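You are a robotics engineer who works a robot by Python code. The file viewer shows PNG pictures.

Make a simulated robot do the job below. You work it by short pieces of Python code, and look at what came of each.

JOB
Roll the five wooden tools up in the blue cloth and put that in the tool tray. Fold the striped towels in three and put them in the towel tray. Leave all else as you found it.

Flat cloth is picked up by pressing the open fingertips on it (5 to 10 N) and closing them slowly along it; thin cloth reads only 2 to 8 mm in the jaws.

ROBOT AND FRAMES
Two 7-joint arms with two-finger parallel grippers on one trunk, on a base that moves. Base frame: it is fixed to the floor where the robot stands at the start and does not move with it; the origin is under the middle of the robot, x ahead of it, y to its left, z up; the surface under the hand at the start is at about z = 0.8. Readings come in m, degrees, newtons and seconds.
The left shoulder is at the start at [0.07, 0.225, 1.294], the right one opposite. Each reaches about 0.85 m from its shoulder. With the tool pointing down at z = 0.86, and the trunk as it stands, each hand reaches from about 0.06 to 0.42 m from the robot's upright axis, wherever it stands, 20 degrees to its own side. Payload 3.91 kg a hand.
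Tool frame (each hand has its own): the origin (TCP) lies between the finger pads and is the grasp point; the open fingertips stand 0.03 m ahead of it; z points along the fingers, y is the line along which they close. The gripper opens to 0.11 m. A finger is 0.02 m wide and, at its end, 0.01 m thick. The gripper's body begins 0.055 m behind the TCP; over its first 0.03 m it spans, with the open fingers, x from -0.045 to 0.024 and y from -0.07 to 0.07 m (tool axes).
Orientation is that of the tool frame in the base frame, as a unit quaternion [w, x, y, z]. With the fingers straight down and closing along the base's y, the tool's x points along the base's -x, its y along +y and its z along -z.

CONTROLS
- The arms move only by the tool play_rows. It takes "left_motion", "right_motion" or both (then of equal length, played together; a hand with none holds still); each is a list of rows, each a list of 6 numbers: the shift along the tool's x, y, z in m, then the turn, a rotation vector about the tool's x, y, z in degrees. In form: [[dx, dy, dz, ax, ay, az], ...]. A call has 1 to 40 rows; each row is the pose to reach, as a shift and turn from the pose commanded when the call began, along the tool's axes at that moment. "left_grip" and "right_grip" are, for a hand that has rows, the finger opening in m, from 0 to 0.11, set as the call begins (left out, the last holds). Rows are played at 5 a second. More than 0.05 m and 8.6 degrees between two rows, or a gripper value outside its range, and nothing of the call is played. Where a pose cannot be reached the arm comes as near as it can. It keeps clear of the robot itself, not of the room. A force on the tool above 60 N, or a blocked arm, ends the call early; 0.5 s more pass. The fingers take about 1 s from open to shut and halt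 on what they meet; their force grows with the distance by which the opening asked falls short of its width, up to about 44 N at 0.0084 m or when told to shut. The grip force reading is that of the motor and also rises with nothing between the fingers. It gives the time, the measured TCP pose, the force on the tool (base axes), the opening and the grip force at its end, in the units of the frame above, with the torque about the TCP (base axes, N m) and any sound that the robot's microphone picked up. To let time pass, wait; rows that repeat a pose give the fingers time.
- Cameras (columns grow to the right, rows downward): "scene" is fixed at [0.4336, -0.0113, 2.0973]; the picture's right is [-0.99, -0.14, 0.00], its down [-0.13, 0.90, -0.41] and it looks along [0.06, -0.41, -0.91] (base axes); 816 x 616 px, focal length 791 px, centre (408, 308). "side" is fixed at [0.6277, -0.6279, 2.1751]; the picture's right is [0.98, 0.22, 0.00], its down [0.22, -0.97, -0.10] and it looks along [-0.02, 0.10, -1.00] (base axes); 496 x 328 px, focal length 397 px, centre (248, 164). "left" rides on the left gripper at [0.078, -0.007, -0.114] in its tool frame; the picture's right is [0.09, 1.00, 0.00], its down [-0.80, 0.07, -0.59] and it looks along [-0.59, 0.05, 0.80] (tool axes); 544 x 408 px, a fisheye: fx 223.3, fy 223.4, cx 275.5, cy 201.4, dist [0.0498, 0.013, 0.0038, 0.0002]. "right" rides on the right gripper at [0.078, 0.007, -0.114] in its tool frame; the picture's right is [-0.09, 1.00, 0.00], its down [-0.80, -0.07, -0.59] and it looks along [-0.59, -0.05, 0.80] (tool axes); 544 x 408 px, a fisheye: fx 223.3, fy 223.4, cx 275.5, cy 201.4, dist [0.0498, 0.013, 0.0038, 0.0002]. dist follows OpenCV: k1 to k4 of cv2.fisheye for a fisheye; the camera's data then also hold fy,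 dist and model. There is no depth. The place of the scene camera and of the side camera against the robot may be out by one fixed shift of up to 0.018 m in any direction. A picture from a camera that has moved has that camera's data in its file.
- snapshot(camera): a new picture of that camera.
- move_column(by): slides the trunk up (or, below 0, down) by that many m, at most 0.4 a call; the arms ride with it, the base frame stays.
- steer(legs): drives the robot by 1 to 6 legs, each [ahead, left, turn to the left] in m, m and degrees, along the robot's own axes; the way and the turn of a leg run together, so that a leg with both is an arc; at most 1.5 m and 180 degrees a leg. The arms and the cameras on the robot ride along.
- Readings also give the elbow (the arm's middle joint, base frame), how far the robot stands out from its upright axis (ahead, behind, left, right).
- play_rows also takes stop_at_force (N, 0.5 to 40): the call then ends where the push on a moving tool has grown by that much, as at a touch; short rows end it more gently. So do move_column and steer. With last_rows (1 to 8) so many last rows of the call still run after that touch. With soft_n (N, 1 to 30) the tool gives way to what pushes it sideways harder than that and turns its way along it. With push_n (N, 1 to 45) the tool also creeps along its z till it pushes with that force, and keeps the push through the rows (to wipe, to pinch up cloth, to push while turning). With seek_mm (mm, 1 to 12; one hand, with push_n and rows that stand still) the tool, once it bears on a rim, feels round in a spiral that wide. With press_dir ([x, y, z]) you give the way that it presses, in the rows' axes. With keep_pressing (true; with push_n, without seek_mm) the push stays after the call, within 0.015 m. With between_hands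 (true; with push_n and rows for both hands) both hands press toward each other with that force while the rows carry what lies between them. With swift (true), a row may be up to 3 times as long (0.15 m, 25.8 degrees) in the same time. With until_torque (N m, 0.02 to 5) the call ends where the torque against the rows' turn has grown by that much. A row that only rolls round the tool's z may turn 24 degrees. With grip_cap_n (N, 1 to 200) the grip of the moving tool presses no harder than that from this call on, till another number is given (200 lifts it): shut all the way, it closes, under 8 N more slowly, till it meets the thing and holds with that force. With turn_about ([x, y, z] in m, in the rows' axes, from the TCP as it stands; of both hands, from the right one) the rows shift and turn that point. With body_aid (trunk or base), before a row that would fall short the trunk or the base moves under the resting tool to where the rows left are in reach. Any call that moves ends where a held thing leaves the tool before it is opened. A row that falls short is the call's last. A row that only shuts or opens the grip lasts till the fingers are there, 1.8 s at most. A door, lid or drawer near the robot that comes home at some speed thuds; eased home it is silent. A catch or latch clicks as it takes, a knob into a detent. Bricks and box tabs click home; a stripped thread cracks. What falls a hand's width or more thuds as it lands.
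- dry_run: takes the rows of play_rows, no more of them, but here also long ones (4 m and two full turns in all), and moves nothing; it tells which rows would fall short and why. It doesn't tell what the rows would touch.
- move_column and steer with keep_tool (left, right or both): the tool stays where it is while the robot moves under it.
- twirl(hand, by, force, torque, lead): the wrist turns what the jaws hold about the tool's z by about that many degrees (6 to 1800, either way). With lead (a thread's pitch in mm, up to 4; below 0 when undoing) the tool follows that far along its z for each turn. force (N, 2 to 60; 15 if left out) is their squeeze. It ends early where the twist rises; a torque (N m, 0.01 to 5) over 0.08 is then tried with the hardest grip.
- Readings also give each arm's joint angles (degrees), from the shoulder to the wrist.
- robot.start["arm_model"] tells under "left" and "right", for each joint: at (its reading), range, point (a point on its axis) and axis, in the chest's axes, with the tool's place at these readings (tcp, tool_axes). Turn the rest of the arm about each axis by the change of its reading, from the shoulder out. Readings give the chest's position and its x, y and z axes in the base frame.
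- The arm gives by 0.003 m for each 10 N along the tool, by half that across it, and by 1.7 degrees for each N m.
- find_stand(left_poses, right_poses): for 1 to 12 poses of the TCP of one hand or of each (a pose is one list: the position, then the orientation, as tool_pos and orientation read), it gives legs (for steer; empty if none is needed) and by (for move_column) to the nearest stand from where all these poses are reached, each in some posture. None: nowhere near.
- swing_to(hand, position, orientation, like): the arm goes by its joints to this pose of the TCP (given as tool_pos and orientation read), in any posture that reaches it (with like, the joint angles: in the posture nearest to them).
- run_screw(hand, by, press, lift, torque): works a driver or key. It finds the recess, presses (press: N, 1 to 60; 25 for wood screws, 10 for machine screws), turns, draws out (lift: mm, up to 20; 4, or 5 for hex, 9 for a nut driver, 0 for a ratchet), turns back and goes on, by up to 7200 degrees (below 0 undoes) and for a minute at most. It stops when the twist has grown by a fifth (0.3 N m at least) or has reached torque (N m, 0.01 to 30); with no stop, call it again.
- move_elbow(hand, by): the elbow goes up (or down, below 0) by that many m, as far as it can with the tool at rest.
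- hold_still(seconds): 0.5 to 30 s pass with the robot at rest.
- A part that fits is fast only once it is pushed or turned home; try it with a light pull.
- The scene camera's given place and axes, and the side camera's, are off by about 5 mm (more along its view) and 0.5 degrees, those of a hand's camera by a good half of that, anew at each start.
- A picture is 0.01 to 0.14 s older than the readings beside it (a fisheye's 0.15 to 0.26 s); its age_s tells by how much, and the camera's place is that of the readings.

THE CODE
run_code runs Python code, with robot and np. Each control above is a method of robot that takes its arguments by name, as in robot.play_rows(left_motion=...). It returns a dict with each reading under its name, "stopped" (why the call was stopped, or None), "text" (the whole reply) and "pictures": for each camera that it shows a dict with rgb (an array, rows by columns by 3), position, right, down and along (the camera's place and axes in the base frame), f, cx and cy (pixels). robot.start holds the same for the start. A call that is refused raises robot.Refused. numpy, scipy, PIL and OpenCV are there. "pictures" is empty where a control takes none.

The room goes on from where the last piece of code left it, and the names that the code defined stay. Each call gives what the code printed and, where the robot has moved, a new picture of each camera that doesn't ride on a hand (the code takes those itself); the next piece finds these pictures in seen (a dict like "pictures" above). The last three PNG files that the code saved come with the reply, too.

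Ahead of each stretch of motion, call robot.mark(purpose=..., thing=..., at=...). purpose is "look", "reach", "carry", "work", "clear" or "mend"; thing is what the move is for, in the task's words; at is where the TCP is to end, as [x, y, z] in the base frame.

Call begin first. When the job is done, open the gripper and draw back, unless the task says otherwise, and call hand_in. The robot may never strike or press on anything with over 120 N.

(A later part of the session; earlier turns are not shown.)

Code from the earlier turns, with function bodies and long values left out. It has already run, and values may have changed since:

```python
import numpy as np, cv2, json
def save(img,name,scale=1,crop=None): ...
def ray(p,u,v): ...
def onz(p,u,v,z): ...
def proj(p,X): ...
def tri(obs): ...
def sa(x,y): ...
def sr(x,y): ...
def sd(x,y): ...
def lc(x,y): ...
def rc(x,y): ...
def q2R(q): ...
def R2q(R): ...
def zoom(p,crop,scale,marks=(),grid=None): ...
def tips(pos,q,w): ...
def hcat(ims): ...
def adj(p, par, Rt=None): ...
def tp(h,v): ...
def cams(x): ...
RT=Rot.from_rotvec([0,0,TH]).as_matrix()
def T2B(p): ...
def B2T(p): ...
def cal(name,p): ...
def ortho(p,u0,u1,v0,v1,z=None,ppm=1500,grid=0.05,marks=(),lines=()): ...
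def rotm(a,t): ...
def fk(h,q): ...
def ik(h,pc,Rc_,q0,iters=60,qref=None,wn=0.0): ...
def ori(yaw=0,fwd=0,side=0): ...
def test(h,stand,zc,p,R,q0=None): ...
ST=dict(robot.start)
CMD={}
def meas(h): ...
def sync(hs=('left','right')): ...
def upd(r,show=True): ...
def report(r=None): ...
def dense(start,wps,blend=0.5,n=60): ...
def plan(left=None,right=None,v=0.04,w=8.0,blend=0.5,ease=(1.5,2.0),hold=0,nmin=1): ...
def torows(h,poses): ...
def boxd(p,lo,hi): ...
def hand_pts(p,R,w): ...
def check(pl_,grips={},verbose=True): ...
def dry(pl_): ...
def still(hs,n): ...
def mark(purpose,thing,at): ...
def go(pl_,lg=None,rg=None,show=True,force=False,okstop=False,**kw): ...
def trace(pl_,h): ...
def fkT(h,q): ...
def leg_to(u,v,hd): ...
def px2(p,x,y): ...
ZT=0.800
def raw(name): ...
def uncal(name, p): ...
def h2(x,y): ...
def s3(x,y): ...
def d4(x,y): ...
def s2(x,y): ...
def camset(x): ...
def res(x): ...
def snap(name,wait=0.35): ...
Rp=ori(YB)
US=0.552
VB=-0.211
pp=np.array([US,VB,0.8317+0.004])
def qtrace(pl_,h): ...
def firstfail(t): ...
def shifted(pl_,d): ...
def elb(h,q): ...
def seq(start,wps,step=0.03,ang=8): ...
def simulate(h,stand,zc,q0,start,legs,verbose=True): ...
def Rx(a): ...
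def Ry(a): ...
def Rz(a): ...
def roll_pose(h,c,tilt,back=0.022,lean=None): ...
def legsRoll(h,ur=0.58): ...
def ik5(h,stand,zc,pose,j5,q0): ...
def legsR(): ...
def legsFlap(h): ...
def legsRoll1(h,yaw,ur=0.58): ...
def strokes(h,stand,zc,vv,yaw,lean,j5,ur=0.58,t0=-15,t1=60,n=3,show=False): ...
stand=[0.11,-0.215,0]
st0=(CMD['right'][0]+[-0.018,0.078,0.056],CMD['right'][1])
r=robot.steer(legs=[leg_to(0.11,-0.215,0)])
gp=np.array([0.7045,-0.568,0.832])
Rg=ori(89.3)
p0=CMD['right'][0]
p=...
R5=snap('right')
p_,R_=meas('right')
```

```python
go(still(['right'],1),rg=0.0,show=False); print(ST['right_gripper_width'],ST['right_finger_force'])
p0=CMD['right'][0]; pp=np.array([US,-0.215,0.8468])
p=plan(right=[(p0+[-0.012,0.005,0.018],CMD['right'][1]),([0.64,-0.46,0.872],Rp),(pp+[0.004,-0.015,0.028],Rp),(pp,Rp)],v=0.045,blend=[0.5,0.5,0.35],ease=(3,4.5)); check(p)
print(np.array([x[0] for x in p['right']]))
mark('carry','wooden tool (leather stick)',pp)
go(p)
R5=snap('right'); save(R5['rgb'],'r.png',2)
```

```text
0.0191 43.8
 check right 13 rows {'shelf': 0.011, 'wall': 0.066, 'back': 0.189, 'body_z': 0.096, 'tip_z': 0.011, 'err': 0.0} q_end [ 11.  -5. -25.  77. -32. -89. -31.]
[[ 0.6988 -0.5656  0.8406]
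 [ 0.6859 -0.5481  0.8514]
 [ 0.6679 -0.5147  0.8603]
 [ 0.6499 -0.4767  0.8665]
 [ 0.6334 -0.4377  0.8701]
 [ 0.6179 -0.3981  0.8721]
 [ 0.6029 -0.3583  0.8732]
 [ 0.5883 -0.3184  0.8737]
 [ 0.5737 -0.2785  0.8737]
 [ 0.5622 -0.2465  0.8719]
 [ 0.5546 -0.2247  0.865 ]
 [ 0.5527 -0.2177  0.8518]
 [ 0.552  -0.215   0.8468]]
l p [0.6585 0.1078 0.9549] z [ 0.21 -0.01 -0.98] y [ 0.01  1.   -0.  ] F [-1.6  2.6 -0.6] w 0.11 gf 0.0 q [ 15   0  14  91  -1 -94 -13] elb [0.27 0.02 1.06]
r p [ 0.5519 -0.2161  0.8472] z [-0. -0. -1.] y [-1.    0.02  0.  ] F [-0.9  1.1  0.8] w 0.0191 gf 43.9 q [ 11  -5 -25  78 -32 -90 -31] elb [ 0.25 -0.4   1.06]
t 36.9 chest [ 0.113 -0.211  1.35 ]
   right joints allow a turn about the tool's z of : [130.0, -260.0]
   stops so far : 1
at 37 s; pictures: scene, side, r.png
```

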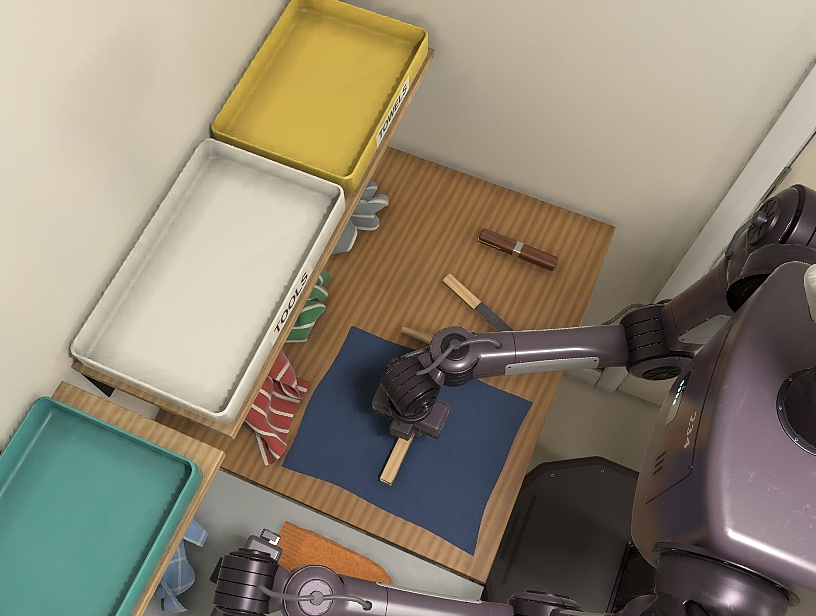

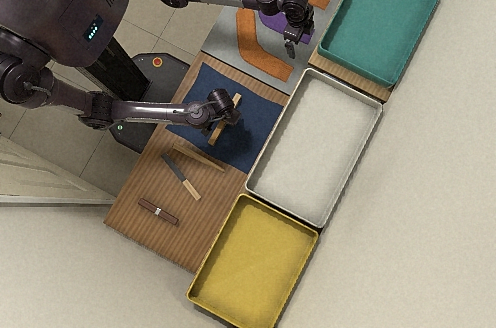

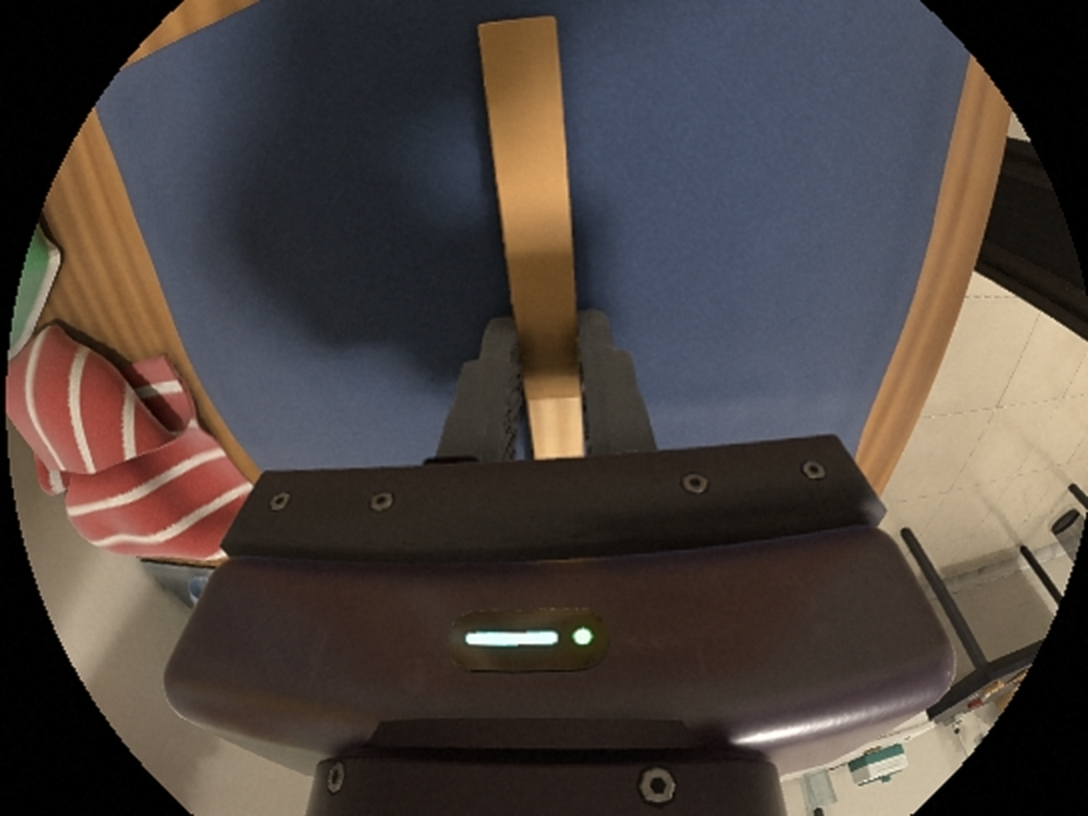

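```python
mark('clear','wooden tool (leather stick)',CMD['right'][0])
go(still(['right'],1),rg=0.042,show=False)
gp=np.array([0.5104,-0.4597,0.832]); p0=CMD['right'][0]
for yaw in(157.4,-22.6):
    Rg=ori(yaw)
    p=plan(right=[(p0+[0,0,0.024],Rp),(gp+[0,0.01,0.036],Rg),(gp,Rg)],v=0.045,w=8.4,blend=[0.3,0.3],ease=(2,4)); check(p)
    t=dry(p); Q=qtrace(p,'right'); print(yaw,t[:150],Q[:,1].min(),Q[:,5].min(),np.abs(Q[:,4]).max())
    if 'every row' in t and Q[:,1].min()>-8 and np.abs(Q[:,4]).max()<80: break
print(np.array([x[0] for x in p['right']]))
mark('reach','wooden tool (black stick)',gp)
go(p)
R5=snap('right'); p_,R_=meas('right')
ortho(R5,0.40,0.64,-0.56,-0.36,z=ZT+0.011,ppm=3500,grid=0.02,marks=[p_]).save('r.png')
ortho(snap('scene'),0.35,0.8,-0.45,-0.03,z=ZT+0.024,ppm=2000).save('a.png')
```

```text
check right 12 rows {'shelf': 0.125, 'wall': 0.156, 'back': 0.335, 'body_z': 0.087, 'tip_z': 0.002, 'err': 0.0} q_end [  0.   4.  13.  88. -75. -86. -96.]
157.4 every row is in reach -8.48598076524369 -98.39004698887287 78.12790993387033
 check right 17 rows {'shelf': 0.125, 'wall': 0.187, 'back': 0.332, 'body_z': 0.087, 'tip_z': 0.002, 'err': 0.0} q_end [ -9.  -1.   3.  97.   5. -88.  14.]
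-22.6 every row is in reach -6.044391251717306 -94.66345263564801 32.6616064926751
[[ 0.552  -0.215   0.8635]
 [ 0.5489 -0.2323  0.8688]
 [ 0.5456 -0.2512  0.8698]
 [ 0.5424 -0.2691  0.87  ]
 [ 0.5394 -0.2862  0.87  ]
 [ 0.5364 -0.3029  0.8698]
 [ 0.5335 -0.3192  0.8696]
 [ 0.5307 -0.3354  0.8694]
 [ 0.5278 -0.3516  0.8692]
 [ 0.5249 -0.368   0.869 ]
 [ 0.5219 -0.3848  0.8688]
 [ 0.5188 -0.4023  0.8682]
 [ 0.5156 -0.4208  0.867 ]
 [ 0.5125 -0.4387  0.8644]
 [ 0.5104 -0.4531  0.8557]
 [ 0.5104 -0.4579  0.8385]
 [ 0.5104 -0.4597  0.832 ]]
l p [0.6585 0.1065 0.9554] z [ 0.21 -0.   -0.98] y [ 0.  1. -0.] F [ 0.2  3.6 -1.6] w 0.11 gf 0.2 q [ 15   0  14  92  -1 -94 -13] elb [0.27 0.02 1.06]
r p [ 0.5104 -0.4606  0.8321] z [ 0.  0. -1.] y [0.38 0.92 0.  ] F [0.4 0.5 0.5] w 0.042 gf 0.0 q [ 41  50 -73  92 -66 -29 143] elb [ 0.32 -0.66  1.2 ]
t 44.5 chest [ 0.114 -0.213  1.35 ]
   right joints allow a turn about the tool's z of : [30.0, -340.0]
   stops so far : 1
at 45 s; pictures: scene, side, r.png, a.png
```

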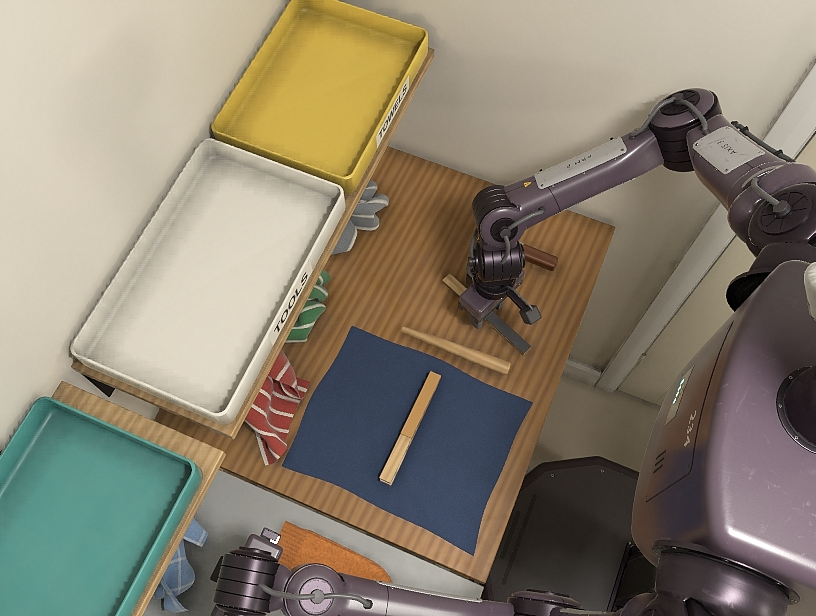

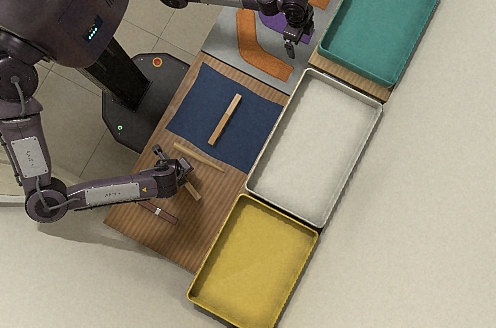

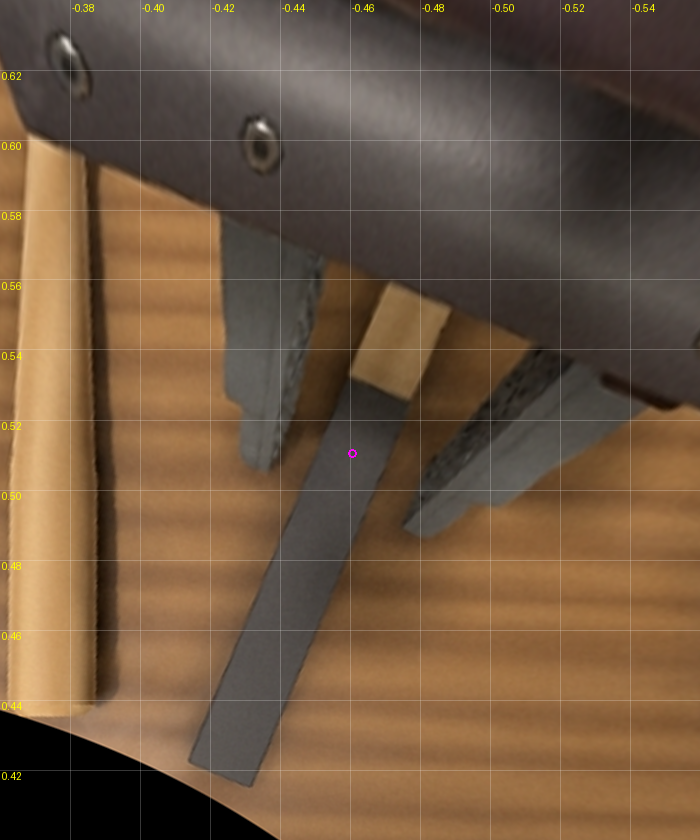

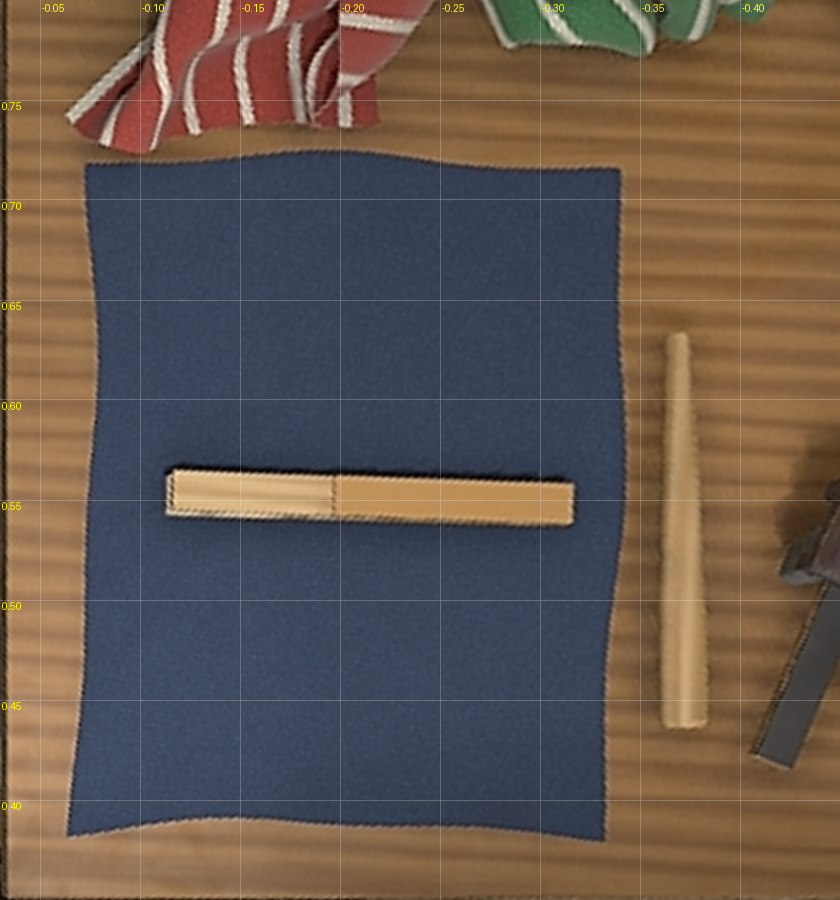

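```python
go(still(['right'],1),rg=0.0,show=False); print(ST['right_gripper_width'],ST['right_finger_force'])
def qinfo(pl_,h,every=2):
    Q=qtrace(pl_,h); c=B2T(ST['chest position']); Ax=RT.T@np.array(ST['chest axes']).T
    for i in list(range(0,len(Q)-1,every))+[len(Q)-1]:
        q=Q[i]; cam=(-32<q[6]<12) and q[5]<-90
        print('    ',i,q.round(0),'elb',(c+Ax@elb(h,q)).round(3),'CAM' if cam else '','J2' if q[1]<-7 else '')
    return Q
p0,R0_=CMD['right']; pp=np.array([US,-0.215,0.8578])
p=plan(right=[(p0+[0,0.003,0.042],R0_),(pp+[0,-0.01,0.026],Rp),(pp,Rp)],v=0.045,w=8.4,blend=[0.2,0.2],ease=(2,4)); check(p); print(dry(p))
Q=qinfo(p,'right'); print(np.array([x[0] for x in p['right']]))
stand=[0.109,-0.212,0]
Rc=ori(-1,12)
simulate('right',stand,1.35,Q[-1],(pp,Rp),[('clamp',[(pp+[0,0,0.03],Rp),(np.array([0.503,-0.6,0.87]),Rc),(np.array([0.503,-0.6,0.835]),Rc)])])
```

```text
0.0191 44.2
 check right 18 rows {'shelf': 0.096, 'wall': 0.013, 'back': 0.333, 'body_z': 0.103, 'tip_z': 0.018, 'err': 0.0} q_end [ 60.  10. -91.  69. -73. -25.  57.]
every row is in reach
     0 [ 42.  51. -72.  93. -69. -29. 144.] elb [ 0.321 -0.657  1.204]  
     2 [ 46.  48. -73.  96. -74. -29. 140.] elb [ 0.337 -0.647  1.206]  
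     4 [ 49.  43. -75.  94. -76. -30. 129.] elb [ 0.358 -0.626  1.201]  
     6 [ 52.  38. -78.  92. -77. -30. 117.] elb [ 0.377 -0.604  1.199]  
     8 [ 54.  33. -81.  89. -77. -29. 104.] elb [ 0.394 -0.581  1.199]  
     10 [ 57.  27. -83.  86. -77. -28.  91.] elb [ 0.411 -0.555  1.2  ]  
     12 [ 59.  21. -86.  82. -77. -27.  78.] elb [ 0.426 -0.527  1.204]  
     14 [ 61.  15. -89.  76. -76. -25.  64.] elb [ 0.438 -0.494  1.209]  
     16 [ 61.  10. -91.  70. -73. -25.  58.] elb [ 0.44  -0.471  1.204]  
     17 [ 60.  10. -91.  69. -73. -25.  57.] elb [ 0.439 -0.467  1.202]  
[[ 0.5104 -0.4586  0.8479]
 [ 0.5119 -0.4484  0.8716]
 [ 0.5152 -0.43    0.8746]
 [ 0.5183 -0.4127  0.8759]
 [ 0.5213 -0.3962  0.8766]
 [ 0.5241 -0.3803  0.8772]
 [ 0.5269 -0.3647  0.8779]
 [ 0.5297 -0.3494  0.8785]
 [ 0.5324 -0.3342  0.8792]
 [ 0.5351 -0.3189  0.8798]
 [ 0.5379 -0.3034  0.8805]
 [ 0.5408 -0.2875  0.8812]
 [ 0.5437 -0.2711  0.8818]
 [ 0.5468 -0.2539  0.8823]
 [ 0.5497 -0.2372  0.8821]
 [ 0.5519 -0.2237  0.8794]
 [ 0.552  -0.2173  0.8638]
 [ 0.552  -0.215   0.8578]]
    r clamp     [ 38.  73. -79.  95. -39. -20. 102.] minJ2 11 WALL
at 46 s; pictures: scene, side
```

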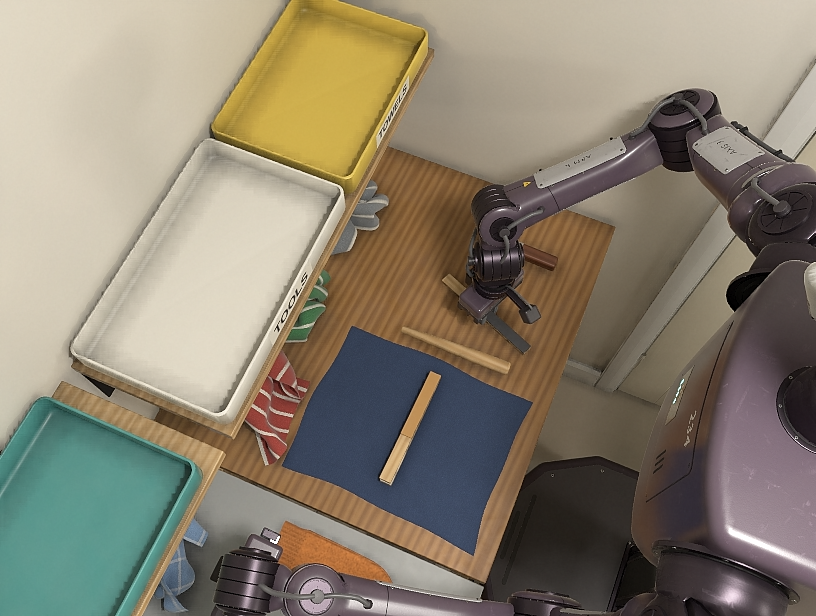

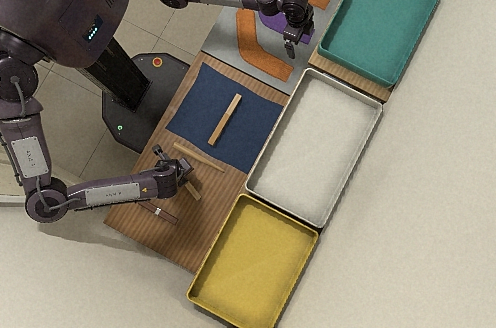

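```python
mark('carry','wooden tool (black stick)',pp)
go(p)
R5=snap('right'); save(R5['rgb'],'r.png',2)
```

```text
l p [0.6586 0.1077 0.955 ] z [ 0.21 -0.   -0.98] y [ 0.01  1.   -0.  ] F [ 0.5  2.3 -0.6] w 0.11 gf 0.1 q [ 15   0  15  92  -1 -94 -14] elb [0.27 0.02 1.06]
r p [ 0.5527 -0.2157  0.8583] z [ 0.  0. -1.] y [-1.    0.02 -0.  ] F [ 1.6  0.3 -0.4] w 0.0191 gf 43.6 q [ 64  10 -98  71 -70 -20  61] elb [ 0.45 -0.47  1.22]
t 50.5 chest [ 0.114 -0.211  1.35 ]
   right joints allow a turn about the tool's z of : [130.0, -260.0]
   stops so far : 1
at 50 s; pictures: scene, side, r.png
```

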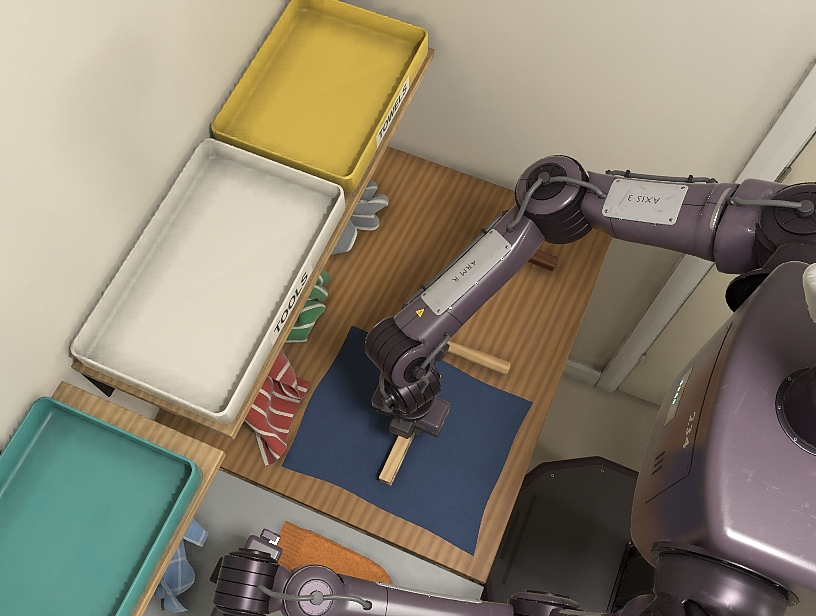

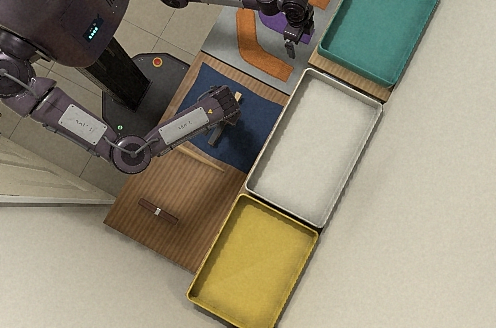

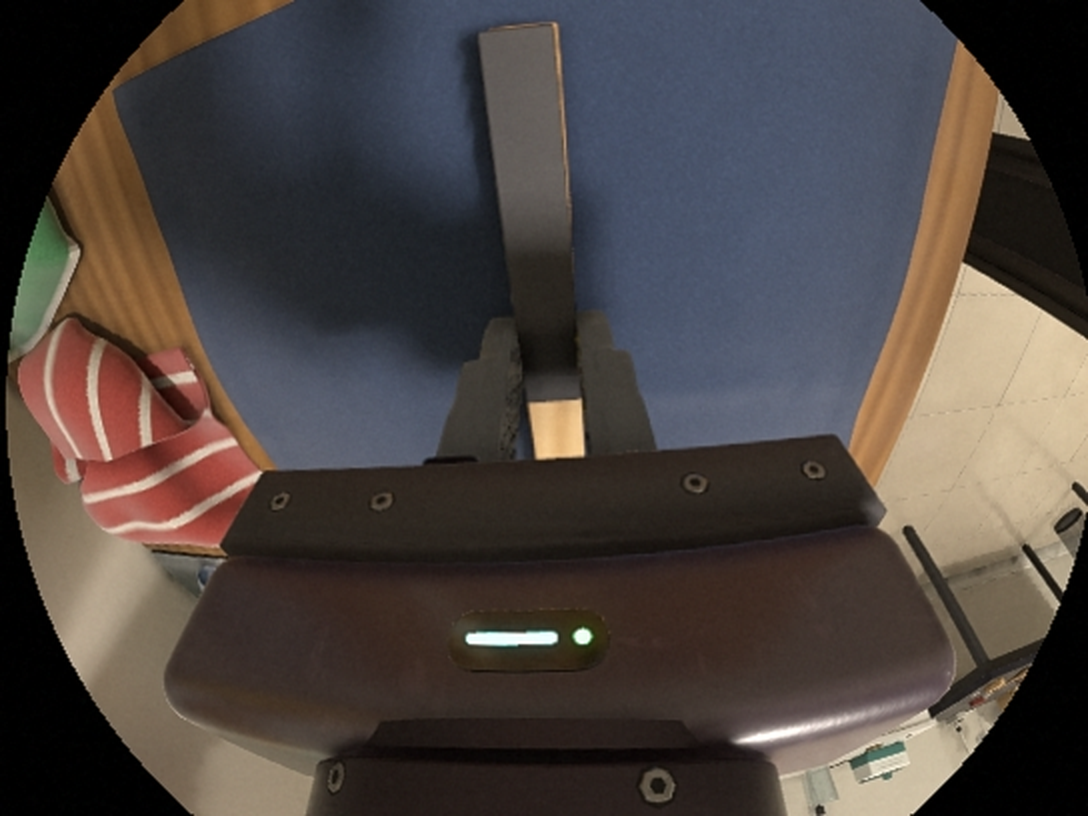

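```python
stand=[0.110,-0.212,0]
q0=np.array(ST['right_joint angles']); 
Rc=ori(-1,14); hov=(np.array([0.497,-0.60,0.885]),Rc)
qg,e=ik5('right',stand,1.35,hov,-12,[-8,0,22,95,-10,-76,-12]); print(qg.round(0),e)
c=B2T(ST['chest position']); Ax=RT.T@np.array(ST['chest axes']).T
qs,e,a=ik('right',Ax.T@(CMD['right'][0]+[0,0,0.04]-c),Ax.T@Rp,np.radians(q0)); qs=np.degrees(qs)
for s in np.linspace(0,1,11):
    q=qs+(qg-qs)*s; p_,R_=fkT('right',q); tip,body=hand_pts(p_,R_,0.045)
    print(round(s,1),p_.round(3),R_[:,2].round(2),'tipz %.3f'%tip[:,2].min(),'bodyz %.3f'%body[:,2].min(),'elb',(c+Ax@elb('right',q)).round(3))
# null space at the present pose
q=np.radians(q0)
for i in range(40):
    p_,R_,P,X=fk('right',q); J=np.vstack([np.cross(X,p_-P).T,X.T]); n=np.linalg.svd(J)[2][-1]
    if n[5]>0: n=-n
    q,e,a=ik('right',Ax.T@(CMD['right'][0]-c),Ax.T@Rp,q+0.1*n)
    if i%3==0: print(np.degrees(q).round(0),(c+Ax@elb('right',np.degrees(q))).round(3))
```

```text
[ -4. -15.  40. 107. -12. -84. -29.] 4.680237315893313e-06
0.0 [ 0.552 -0.215  0.898] [ 0.  0. -1.] tipz 0.868 bodyz 0.953 elb [ 0.454 -0.474  1.235]
0.1 [ 0.551 -0.113  0.939] [ 0.07  0.28 -0.96] tipz 0.905 bodyz 0.979 elb [ 0.441 -0.461  1.205]
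0.2 [ 0.567 -0.045  1.002] [ 0.16  0.51 -0.85] tipz 0.966 bodyz 1.023 elb [ 0.424 -0.448  1.176]
0.3 [ 0.602 -0.018  1.069] [ 0.29  0.64 -0.71] tipz 1.033 bodyz 1.068 elb [ 0.403 -0.437  1.15 ]
0.4 [ 0.651 -0.038  1.122] [ 0.44  0.68 -0.59] tipz 1.087 bodyz 1.098 elb [ 0.379 -0.427  1.126]
0.5 [ 0.702 -0.098  1.146] [ 0.59  0.61 -0.53] tipz 1.113 bodyz 1.112 elb [ 0.351 -0.417  1.105]
0.6 [ 0.739 -0.191  1.133] [ 0.69  0.48 -0.55] tipz 1.102 bodyz 1.102 elb [ 0.321 -0.408  1.087]
0.7 [ 0.744 -0.303  1.086] [ 0.71  0.32 -0.63] tipz 1.055 bodyz 1.071 elb [ 0.287 -0.399  1.072]
0.8 [ 0.706 -0.417  1.017] [ 0.63  0.16 -0.76] tipz 0.986 bodyz 1.028 elb [ 0.25  -0.39   1.062]
0.9 [ 0.621 -0.52   0.944] [ 0.46  0.05 -0.89] tipz 0.912 bodyz 0.979 elb [ 0.212 -0.381  1.057]
1.0 [ 0.495 -0.6    0.884] [ 0.24 -0.   -0.97] tipz 0.852 bodyz 0.931 elb [ 0.173 -0.371  1.057]
[ 62.  10. -94.  70. -71. -23.  58.] [ 0.443 -0.466  1.209]
[ 55.  10. -83.  68. -76. -31.  53.] [ 0.426 -0.468  1.183]
[ 49.   9. -72.  67. -79. -41.  48.] [ 0.408 -0.465  1.158]
[ 42.   8. -61.  65. -82. -50.  43.] [ 0.388 -0.457  1.136]
[ 37.   5. -51.  65. -84. -58.  38.] [ 0.371 -0.447  1.119]
[ 37.   5. -51.  65. -84. -58.  38.] [ 0.371 -0.447  1.119]
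[ 37.   5. -51.  65. -84. -58.  38.] [ 0.371 -0.447  1.119]
[ 37.   5. -51.  65. -84. -58.  38.] [ 0.371 -0.447  1.119]
[ 37.   5. -51.  65. -84. -58.  38.] [ 0.371 -0.447  1.119]
[ 37.   5. -51.  65. -84. -58.  38.] [ 0.371 -0.447  1.119]
[ 37.   5. -51.  65. -84. -58.  38.] [ 0.371 -0.447  1.119]
[ 37.   5. -51.  65. -84. -58.  38.] [ 0.371 -0.447  1.119]
[ 37.   5. -51.  65. -84. -58.  38.] [ 0.371 -0.447  1.119]
[ 37.   5. -51.  65. -84. -58.  38.] [ 0.371 -0.447  1.119]
at 50 s; pictures: none, as the robot has not moved
```

```python
def simq(h,q0,start,wps):
    c=B2T(ST['chest position']); Ax=RT.T@np.array(ST['chest axes']).T
    q=np.radians(q0); Q=[];E=0;EL=[]
    for p_,R_ in seq(start,wps,0.035,8):
        q,e,a=ik(h,Ax.T@(p_-c),Ax.T@R_,q,iters=25); Q.append(np.degrees(q)); E=max(E,e,a*0.003); EL.append(c+Ax@fk(h,q)[2][3])
    Q=np.array(Q); cam=((Q[:,6]>-32)&(Q[:,6]<12)&(Q[:,5]<-88)).any()
    return Q,np.array(EL),E,cam
p0=CMD['right'][0]; out=[]
for yg,fg in((-1,10),(179,0),(179,10)):
  Rc=Ry(-fg)@ori(yg); gp=np.array([0.503,-0.60,0.835])
  for yf in(0.2,0.6,1.0):
    for f1 in(0,20,40):
      for s1 in(0,-20,-40):
        via=(np.array([0.54,-0.38,0.89]),ori(90+(yg-90)*yf,f1,s1))
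        Q,EL,E,cam=simq('right',q0,CMD['right'],[(p0+[0,0,0.03],Rp),via,(gp+[0,0,0.04],Rc),(gp,Rc)])
        out.append((round(EL[:,1].min(),3),yg,fg,yf,f1,s1,len(Q),round(E,3),cam,round(Q[:,1].min()),round(np.abs(Q[:,4]).max()),Q[-1].round(0).tolist()))
for o in sorted(out,reverse=True)[:22]: print(o)
```

```text
(np.float64(-0.678), 179, 0, 1.0, 20, -40, 20, np.float64(0.0), np.False_, -2, 84, [91.0, 55.0, -147.0, 90.0, -34.0, 0.0, -54.0])
(np.float64(-0.678), 179, 0, 1.0, 0, -40, 19, np.float64(0.0), np.False_, -4, 84, [91.0, 55.0, -147.0, 90.0, -34.0, 0.0, -54.0])
(np.float64(-0.679), 179, 0, 0.6, 0, -40, 16, np.float64(0.0), np.False_, -3, 84, [91.0, 55.0, -147.0, 90.0, -34.0, 0.0, -54.0])
(np.float64(-0.682), 179, 0, 0.6, 20, -40, 17, np.float64(0.0), np.False_, -2, 84, [91.0, 55.0, -147.0, 90.0, -34.0, 0.0, -54.0])
(np.float64(-0.684), 179, 0, 0.2, 0, -40, 17, np.float64(0.0), np.False_, 0, 84, [91.0, 55.0, -147.0, 90.0, -34.0, 0.0, -54.0])
(np.float64(-0.685), 179, 0, 1.0, 40, -20, 20, np.float64(0.0), np.False_, 11, 78, [91.0, 55.0, -147.0, 90.0, -34.0, 0.0, -54.0])
(np.float64(-0.685), 179, 0, 0.2, 20, -40, 17, np.float64(0.0), np.False_, 1, 84, [91.0, 55.0, -147.0, 90.0, -34.0, 0.0, -54.0])
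(np.float64(-0.686), 179, 0, 1.0, 40, -40, 22, np.float64(0.0), np.False_, -9, 84, [90.0, 55.0, -146.0, 90.0, -34.0, 0.0, -54.0])
(np.float64(-0.687), 179, 0, 1.0, 40, 0, 19, np.float64(0.0), np.False_, 12, 73, [91.0, 55.0, -147.0, 90.0, -34.0, 0.0, -54.0])
(np.float64(-0.687), 179, 0, 0.6, 40, -20, 17, np.float64(0.0), np.False_, 12, 76, [91.0, 55.0, -147.0, 90.0, -34.0, 0.0, -54.0])
(np.float64(-0.687), 179, 0, 0.6, 40, -40, 19, np.float64(0.0), np.False_, -8, 84, [91.0, 55.0, -146.0, 90.0, -34.0, 0.0, -54.0])
(np.float64(-0.688), 179, 0, 0.2, 40, -40, 19, np.float64(0.0), np.False_, -5, 84, [90.0, 55.0, -146.0, 90.0, -34.0, 0.0, -54.0])
(np.float64(-0.689), 179, 0, 0.6, 40, 0, 16, np.float64(0.0), np.False_, 14, 72, [91.0, 55.0, -147.0, 90.0, -34.0, 0.0, -54.0])
(np.float64(-0.689), 179, 0, 0.2, 40, -20, 17, np.float64(0.0), np.False_, 13, 74, [91.0, 55.0, -147.0, 90.0, -34.0, 0.0, -54.0])
(np.float64(-0.692), 179, 0, 1.0, 20, -20, 19, np.float64(0.0), np.False_, 11, 77, [85.0, 59.0, -137.0, 89.0, -39.0, -2.0, -58.0])
(np.float64(-0.692), 179, 0, 0.2, 40, 0, 17, np.float64(0.0), np.False_, 15, 72, [91.0, 55.0, -147.0, 90.0, -34.0, 0.0, -54.0])
(np.float64(-0.695), 179, 0, 1.0, 20, 0, 19, np.float64(0.0), np.False_, 13, 73, [85.0, 59.0, -137.0, 90.0, -39.0, -2.0, -58.0])
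(np.float64(-0.696), 179, 0, 0.6, 20, -20, 16, np.float64(0.0), np.False_, 12, 77, [85.0, 59.0, -136.0, 89.0, -39.0, -2.0, -58.0])
(np.float64(-0.696), 179, 0, 0.2, 20, -20, 15, np.float64(0.0), np.False_, 13, 77, [84.0, 59.0, -135.0, 89.0, -39.0, -2.0, -59.0])
(np.float64(-0.697), 179, 10, 0.6, 0, -40, 16, np.float64(0.0), np.False_, -3, 84, [90.0, 62.0, -147.0, 96.0, -25.0, -10.0, -59.0])
(np.float64(-0.697), 179, 0, 1.0, 0, 0, 18, np.float64(0.0), np.False_, 14, 73, [77.0, 62.0, -125.0, 89.0, -44.0, -5.0, -63.0])
(np.float64(-0.698), 179, 10, 1.0, 20, -40, 20, np.float64(0.0), np.False_, -2, 84, [90.0, 62.0, -147.0, 96.0, -25.0, -10.0, -59.0])
at 50 s; pictures: none, as the robot has not moved
```

```python
def nullcurve(h,q0,pose,sign_joint=2,sgn=1,n=45):
    c=B2T(ST['chest position']); Ax=RT.T@np.array(ST['chest axes']).T
    q=np.radians(q0); out=[]; prev=None
    for i in range(n):
        p_,R_,P,X=fk(h,q); J=np.vstack([np.cross(X,p_-P).T,X.T]); nn=np.linalg.svd(J)[2][-1]
        if prev is None:
            if nn[sign_joint]*sgn<0: nn=-nn
        elif nn@prev<0: nn=-nn
        prev=nn
        q,e,a=ik(h,Ax.T@(pose[0]-c),Ax.T@pose[1],q+0.08*nn); out.append((np.degrees(q),c+Ax@fk(h,q)[2][3]))
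    return out
via=(np.array([0.535,-0.41,0.885]),ori(40,25))
Q,EL,E,cam=simq('right',q0,CMD['right'],[(p0+[0,0,0.03],Rp),via]); print(Q[-1].round(0),EL[-1].round(3),E,cam)
nc=nullcurve('right',Q[-1],via)
for fg in(8,14):
  Rc=Ry(-fg)@ori(-1); gp=np.array([0.503,-0.60,0.835]); Rpl=Rz(89.7)@Rc
  for q_,el in nc[12::3]:
    Q2,EL2,E2,cam2=simq('right',q_,via,[(gp+[0,0,0.035],Rc),(gp,Rc)])
    Q3,EL3,E3,cam3=simq('right',Q2[-1],(gp,Rc),[(gp+[0,0,0.04],Rc),(np.array([0.588,VB,0.885]),Rpl),(np.array([0.588,VB,0.84]),Rpl)])
    print(fg,q_.round(0),el.round(3),'|',Q2[-1].round(0),round(EL2[:,1].min(),3),round(Q2[:,1].min()),cam2,'|',Q3[-1].round(0),round(Q3[:,1].min()),cam3,round(max(E2,E3),3))
```

```text
[ 56.  57. -97. 111. -37. -46.  82.] [ 0.328 -0.673  1.247] 2.3589091935295474e-05 False
8 [ 20.  54. -55. 111. -40. -53.  62.] [ 0.254 -0.666  1.176] | [ 11.  64. -40.  91. -54. -26.  93.] -0.706 57 False | [ 47.  10. -67.  59. -69. -35.  32.] 10 False 0.0
8 [ 12.  51. -46. 111. -40. -55.  56.] [ 0.235 -0.658  1.159] | [  2.  59. -25.  91. -58. -31.  88.] -0.694 53 False | [ 43.   9. -60.  59. -70. -41.  28.] 9 False 0.0
8 [  5.  47. -37. 111. -39. -57.  49.] [ 0.214 -0.646  1.141] | [ -4.  50. -11.  89. -63. -38.  80.] -0.669 48 False | [ 40.   7. -54.  58. -71. -46.  24.] 7 False 0.0
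8 [ -1.  42. -30. 111. -37. -59.  41.] [ 0.193 -0.629  1.123] | [ -7.  38.   3.  88. -68. -48.  70.] -0.627 38 False | [ 40.   7. -54.  58. -71. -46.  24.] 7 False 0.0
8 [ -6.  37. -23. 111. -35. -61.  32.] [ 0.172 -0.609  1.108] | [ -7.  24.  17.  88. -71. -61.  57.] -0.598 24 False | [ 40.   7. -54.  58. -71. -46.  24.] 7 False 0.0
8 [-10.  32. -18. 111. -31. -63.  22.] [ 0.152 -0.587  1.094] | [ -5.  12.  29.  89. -66. -72.  40.] -0.566 5 False | [ 25.  -1. -26.  61. -64. -71.  -1.] -9 False 0.0
8 [-13.  26. -15. 112. -26. -65.  12.] [ 0.136 -0.563  1.084] | [ -5.   3.  35.  91. -53. -78.  20.] -0.536 -3 False | [ 24.  -2. -24.  62. -62. -73.  -5.] -9 True 0.0
8 [-16.  21. -12. 112. -20. -66.   1.] [ 0.122 -0.539  1.076] | [ -5.  -2.  36.  94. -39. -80.   4.] -0.508 -6 False | [ 20.  -5. -19.  65. -53. -78. -17.] -11 True 0.0
8 [-17.  16. -10. 112. -13. -67. -10.] [ 0.112 -0.515  1.07 ] | [ -5.  -5.  35.  95. -26. -81.  -9.] -0.484 -8 False | [ 17.  -7. -17.  68. -43. -81. -28.] -11 True 0.0
8 [-19.  11.  -9. 112.  -6. -67. -20.] [ 0.104 -0.491  1.066] | [ -5.  -6.  34.  96. -14. -82. -20.] -0.461 -8 False | [ 15.  -8. -17.  70. -33. -82. -37.] -11 True 0.0
8 [-19.   7.  -8. 112.   1. -67. -31.] [ 0.099 -0.467  1.064] | [ -4.  -8.  33.  96.  -4. -82. -29.] -0.441 -9 False | [ 13.  -9. -17.  71. -24. -83. -46.] -11 True 0.0
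14 [ 20.  54. -55. 111. -40. -53.  62.] [ 0.254 -0.666  1.176] | [  7.  69. -42.  96. -42. -25.  92.] -0.715 58 False | [ 45.  13. -66.  62. -66. -30.  29.] 13 False 0.0
14 [ 12.  51. -46. 111. -40. -55.  56.] [ 0.235 -0.658  1.159] | [ -3.  64. -27.  95. -46. -29.  87.] -0.707 54 False | [ 42.  12. -59.  62. -67. -35.  26.] 12 False 0.0
14 [  5.  47. -37. 111. -39. -57.  49.] [ 0.214 -0.646  1.141] | [-10.  55. -12.  94. -51. -34.  79.] -0.685 49 False | [ 38.  11. -53.  61. -68. -40.  21.] 11 False 0.0
14 [ -1.  42. -30. 111. -37. -59.  41.] [ 0.193 -0.629  1.123] | [-14.  43.   2.  93. -56. -42.  68.] -0.643 43 False | [ 34.   8. -45.  61. -69. -47.  16.] 8 False 0.0
14 [ -6.  37. -23. 111. -35. -61.  32.] [ 0.172 -0.609  1.108] | [-14.  29.  14.  93. -60. -52.  55.] -0.605 29 False | [ 30.   5. -35.  61. -69. -55.   9.] 5 False 0.0
14 [-10.  32. -18. 111. -31. -63.  22.] [ 0.152 -0.587  1.094] | [-12.  16.  24.  93. -59. -61.  40.] -0.573 14 False | [ 30.   5. -36.  61. -69. -54.   9.] 5 False 0.0
14 [-13.  26. -15. 112. -26. -65.  12.] [ 0.136 -0.563  1.084] | [-10.   6.  32.  94. -53. -68.  24.] -0.542 0 False | [ 22.  -2. -19.  64. -62. -69.  -8.] -8 False 0.0
14 [-16.  21. -12. 112. -20. -66.   1.] [ 0.122 -0.539  1.076] | [ -8.  -2.  37.  96. -42. -73.   7.] -0.512 -6 False | [ 19.  -5. -15.  66. -57. -74. -17.] -12 False 0.0
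14 [-17.  16. -10. 112. -13. -67. -10.] [ 0.112 -0.515  1.07 ] | [ -6.  -7.  38.  97. -31. -75.  -7.] -0.485 -10 False | [ 15.  -8. -11.  68. -48. -78. -29.] -14 True 0.0
14 [-19.  11.  -9. 112.  -6. -67. -20.] [ 0.104 -0.491  1.066] | [ -5. -10.  39.  98. -20. -76. -19.] -0.461 -12 False | [ 13. -10. -10.  70. -38. -80. -39.] -14 False 0.0
14 [-19.   7.  -8. 112.   1. -67. -31.] [ 0.099 -0.467  1.064] | [ -4. -12.  39.  98. -10. -76. -30.] -0.438 -14 False | [ 11. -12.  -9.  72. -29. -81. -48.] -15 False 0.0
at 50 s; pictures: none, as the robot has not moved
```

```python
via=(np.array([0.55,-0.32,0.885]),ori(55,20))
Q,EL,E,cam=simq('right',q0,CMD['right'],[(p0+[0,0,0.03],Rp),via]); print(Q[-1].round(0),EL[-1].round(3),E,cam)
Rc=Ry(-12)@ori(-1); gp=np.array([0.503,-0.60,0.835]); Rpl=Rz(89.7)@Rc
def elbow_table(qv):
  nc=nullcurve('right',qv,via); good=[]
  for q_,el in nc[10:36:2]:
    Q2,EL2,E2,cam2=simq('right',q_,via,[(gp+[0,0,0.035],Rc),(gp,Rc)])
    Q3,EL3,E3,cam3=simq('right',Q2[-1],(gp,Rc),[(gp+[0,0,0.04],Rc),(np.array([0.588,VB,0.885]),Rpl),(np.array([0.588,VB,0.84]),Rpl)])
    print(q_.round(0),el.round(3),'|',Q2[-1].round(0),round(EL2[:,1].min(),3),round(Q2[:,1].min()),cam2,'|',Q3[-1].round(0),round(Q3[:,1].min()),cam3,round(max(E2,E3),3))
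assert EL[:,1].min()>-0.63
mark('clear','wooden tool (black stick)',CMD['right'][0])
go(still(['right'],1),rg=0.046,show=False)
p=plan(right=[(p0+[0,0,0.026],Rp),via],v=0.04,blend=[0.3],ease=(2,2)); check(p)
mark('reach','wooden tool (ring clamp)',via[0])
go(p)
elbow_table(np.array(ST['right_joint angles']))
ortho(snap('scene'),0.35,0.8,-0.75,-0.03,z=ZT+0.03,ppm=1500).save('a.png')
```

```text
[ 60.  37. -96. 101. -56. -44.  87.] [ 0.397 -0.598  1.225] 2.3185136095785492e-05 False
 check right 8 rows {'shelf': 0.1, 'wall': 0.072, 'back': 0.335, 'body_z': 0.112, 'tip_z': 0.04, 'err': 0.0} q_end [ 60.  37. -96. 101. -56. -44.  87.]
l p [0.6585 0.107  0.9552] z [ 0.21 -0.   -0.98] y [ 0.  1. -0.] F [-0.6  3.1 -0.5] w 0.11 gf 0.1 q [ 15   0  15  91  -1 -94 -13] elb [0.27 0.02 1.07]
r p [ 0.5504 -0.3217  0.885 ] z [ 0.34 -0.   -0.94] y [-0.77  0.57 -0.28] F [ 2.4  0.6 -0.4] w 0.046 gf 0.0 q [ 60  36 -96 101 -57 -45  88] elb [ 0.4  -0.6   1.22]
t 53.5 chest [ 0.114 -0.212  1.351]
   right joints allow a turn about the tool's z of : [260.0, -290.0]
   stops so far : 1
[ 33.  36. -62. 100. -61. -58.  66.] [ 0.325 -0.596  1.144] | [ 11.  68. -45.  94. -45. -25.  94.] -0.716 41 False | [ 47.  12. -68.  61. -66. -30.  31.] 12 False 0.0
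[ 28.  34. -56. 100. -61. -61.  62.] [ 0.31  -0.59   1.131] | [  4.  65. -34.  94. -48. -27.  90.] -0.712 39 False | [ 44.  11. -63.  61. -67. -34.  28.] 11 False 0.0
[ 24.  33. -51. 100. -60. -63.  57.] [ 0.295 -0.584  1.118] | [ -3.  60. -23.  93. -51. -31.  85.] -0.701 37 False | [ 41.  11. -58.  60. -68. -38.  25.] 11 False 0.0
[ 20.  31. -46. 100. -58. -66.  51.] [ 0.281 -0.577  1.107] | [ -8.  53. -12.  93. -55. -36.  79.] -0.682 35 False | [ 39.   9. -53.  60. -69. -43.  22.] 9 False 0.0
[ 16.  29. -42. 101. -56. -68.  45.] [ 0.266 -0.569  1.097] | [-11.  44.  -1.  92. -59. -42.  71.] -0.652 32 False | [ 36.   8. -47.  60. -69. -47.  18.] 8 False 0.0
[ 12.  27. -38. 101. -53. -70.  39.] [ 0.252 -0.561  1.089] | [-12.  34.   9.  91. -62. -49.  62.] -0.613 29 False | [ 33.   6. -41.  60. -69. -52.  14.] 6 False 0.0
[  9.  25. -35. 102. -49. -72.  33.] [ 0.239 -0.553  1.082] | [-11.  24.  18.  91. -63. -57.  52.] -0.565 24 False | [ 33.   6. -41.  60. -69. -53.  14.] 6 False 0.0
[  6.  24. -32. 102. -44. -73.  26.] [ 0.227 -0.546  1.077] | [-10.  15.  26.  92. -61. -65.  39.] -0.55 11 False | [ 23.  -1. -22.  63. -63. -69.  -5.] -7 False 0.0
[  4.  22. -31. 103. -39. -74.  19.] [ 0.216 -0.539  1.072] | [ -9.   8.  30.  92. -57. -69.  30.] -0.541 1 False | [ 23.  -1. -22.  63. -63. -69.  -5.] -7 False 0.0
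[  2.  21. -29. 104. -34. -75.  12.] [ 0.207 -0.533  1.069] | [ -7.   2.  34.  94. -50. -73.  17.] -0.532 -4 False | [ 22.  -3. -20.  64. -60. -72. -10.] -10 True 0.0
[  0.  20. -29. 104. -28. -76.   6.] [ 0.198 -0.527  1.066] | [ -7.  -2.  36.  95. -41. -75.   6.] -0.524 -7 False | [ 19.  -5. -16.  65. -55. -75. -17.] -12 True 0.0
[ -1.  18. -28. 104. -22. -76.  -1.] [ 0.191 -0.521  1.064] | [ -6.  -5.  37.  96. -33. -76.  -4.] -0.517 -9 False | [ 17.  -7. -14.  67. -49. -78. -25.] -12 True 0.0
[ -2.  17. -28. 105. -16. -76.  -7.] [ 0.184 -0.515  1.062] | [ -6.  -7.  37.  97. -25. -77. -12.] -0.51 -10 False | [ 15.  -8. -13.  69. -42. -79. -32.] -13 True 0.0
at 54 s; pictures: scene, side, a.png
```

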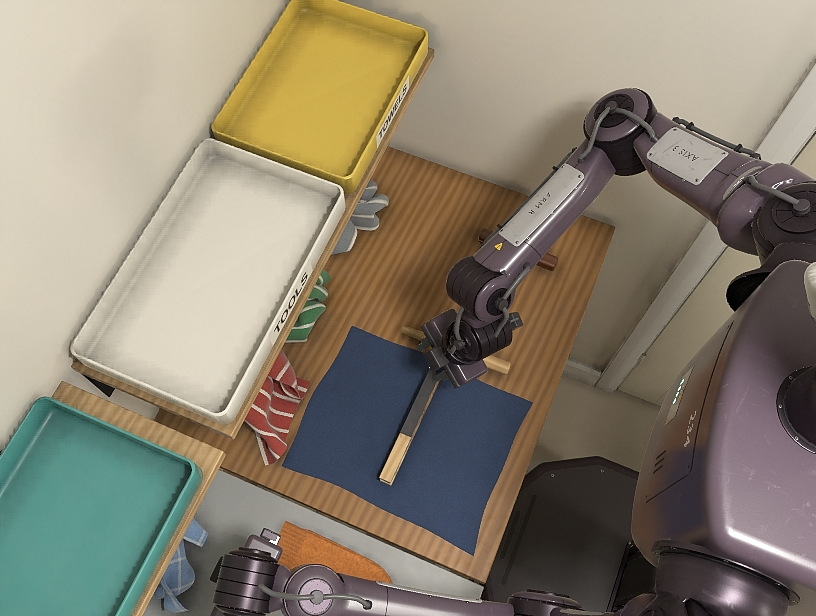

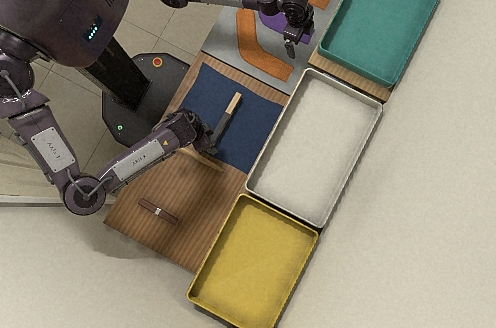

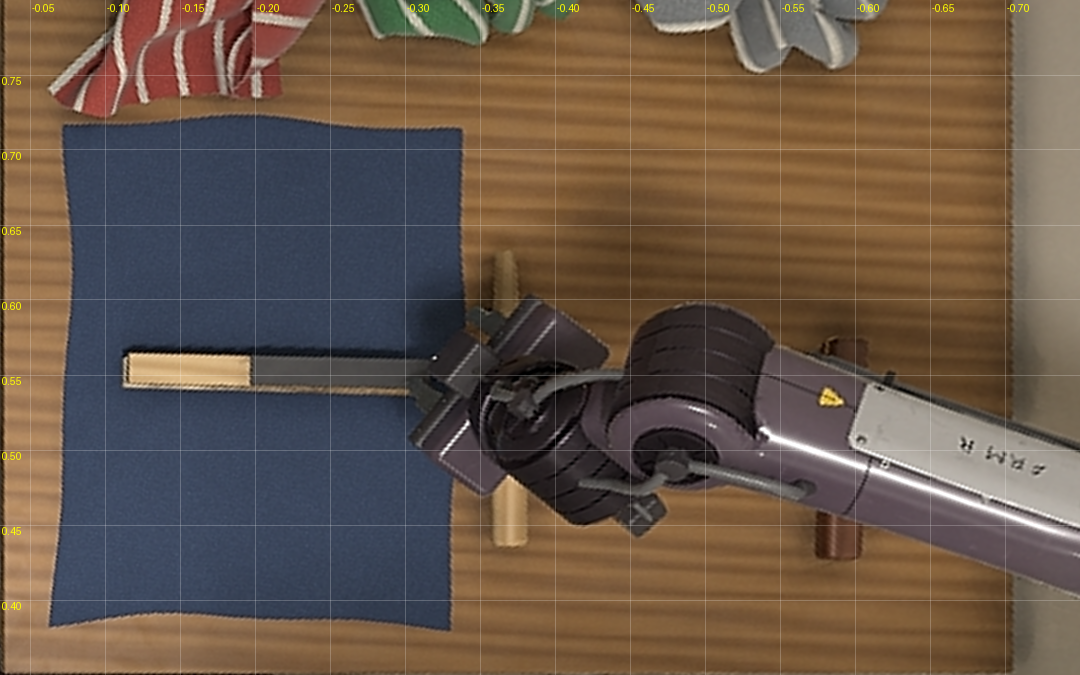

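```python
mark('reach','wooden tool (ring clamp)',via[0])
r=robot.move_elbow(hand='right',by=float(1.079-ST['right_elbow'][2])); upd(r)
Rt=RT@Rp; pt=T2B([0.5527,-0.2157,0.8583])
for nm,(x_,y_) in dict(tip_in=(578,311),tip_out=(603,310),step_in=(613,349),step_out=(628,350),root=(656,446),ftip=(490,318),fstep_in=(480,359),fstep=(464,362),froot=(439,455)).items():
    d=Rt.T@ray(R5,*h2(x_,y_)); o=Rt.T@(R5['position']-pt); print(nm,(o+d*(0.01-o[0])/d[0]).round(4))
gp=np.array([0.502,-0.5995,0.839])
p=plan(right=[(gp+[0,0.005,0.036],Rc),(gp,Rc)],v=0.045,w=8.4,blend=[0.3],ease=(1.5,4)); check(p); print(dry(p)); Q=qinfo(p,'right')
print(np.array([x[0] for x in p['right']]))
```

```text
l p [0.6587 0.1069 0.9551] z [ 0.21 -0.   -0.98] y [ 0.  1. -0.] F [-3.2  2.8 -0.6] w 0.11 gf 0.0 q [ 15   0  14  91  -1 -94 -13] elb [0.27 0.02 1.07]
r p [ 0.5501 -0.3212  0.8846] z [ 0.34  0.   -0.94] y [-0.77  0.57 -0.28] F [ 1.  -0.2 -0.4] w 0.046 gf 0.1 q [ 10  26 -36 102 -51 -71  36] elb [ 0.24 -0.56  1.08]
t 55.5 chest [ 0.113 -0.212  1.351]
   stops so far : 1
tip_in [0.01   0.0116 0.0243]
tip_out [0.01   0.0198 0.0238]
step_in [ 0.01    0.0201 -0.0019]
step_out [ 0.01    0.0242 -0.003 ]
root [ 0.01    0.0246 -0.0425]
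ftip [ 0.01   -0.0177  0.0243]
fstep_in [ 0.01   -0.0175 -0.0021]
fstep [ 0.01   -0.022  -0.0031]
froot [ 0.01   -0.0215 -0.0412]
 check right 10 rows {'shelf': 0.15, 'wall': 0.03, 'back': 0.352, 'body_z': 0.088, 'tip_z': 0.007, 'err': 0.0} q_end [-12.  29.  14.  92. -64. -54.  58.]
every row is in reach
     0 [  8.  27. -32. 103. -53. -70.  38.] elb [ 0.233 -0.563  1.085]  
     2 [ -2.  29. -15. 105. -60. -67.  48.] elb [ 0.188 -0.574  1.085]  
     4 [ -8.  28.   1. 104. -68. -63.  57.] elb [ 0.161 -0.576  1.087]  
     6 [-10.  28.  14.  99. -74. -58.  65.] elb [ 0.152 -0.582  1.091]  
     8 [-11.  29.  14.  93. -66. -54.  60.] elb [ 0.146 -0.585  1.093]  
     9 [-12.  29.  14.  92. -64. -54.  58.] elb [ 0.145 -0.585  1.094]  
[[ 0.5464 -0.3404  0.8843]
 [ 0.5395 -0.3803  0.8828]
 [ 0.5326 -0.4194  0.8814]
 [ 0.5258 -0.4582  0.88  ]
 [ 0.5191 -0.4969  0.8786]
 [ 0.5122 -0.5361  0.8769]
 [ 0.5059 -0.5723  0.8734]
 [ 0.502  -0.5962  0.8627]
 [ 0.502  -0.5986  0.8455]
 [ 0.502  -0.5995  0.839 ]]
at 56 s; pictures: scene, side
```

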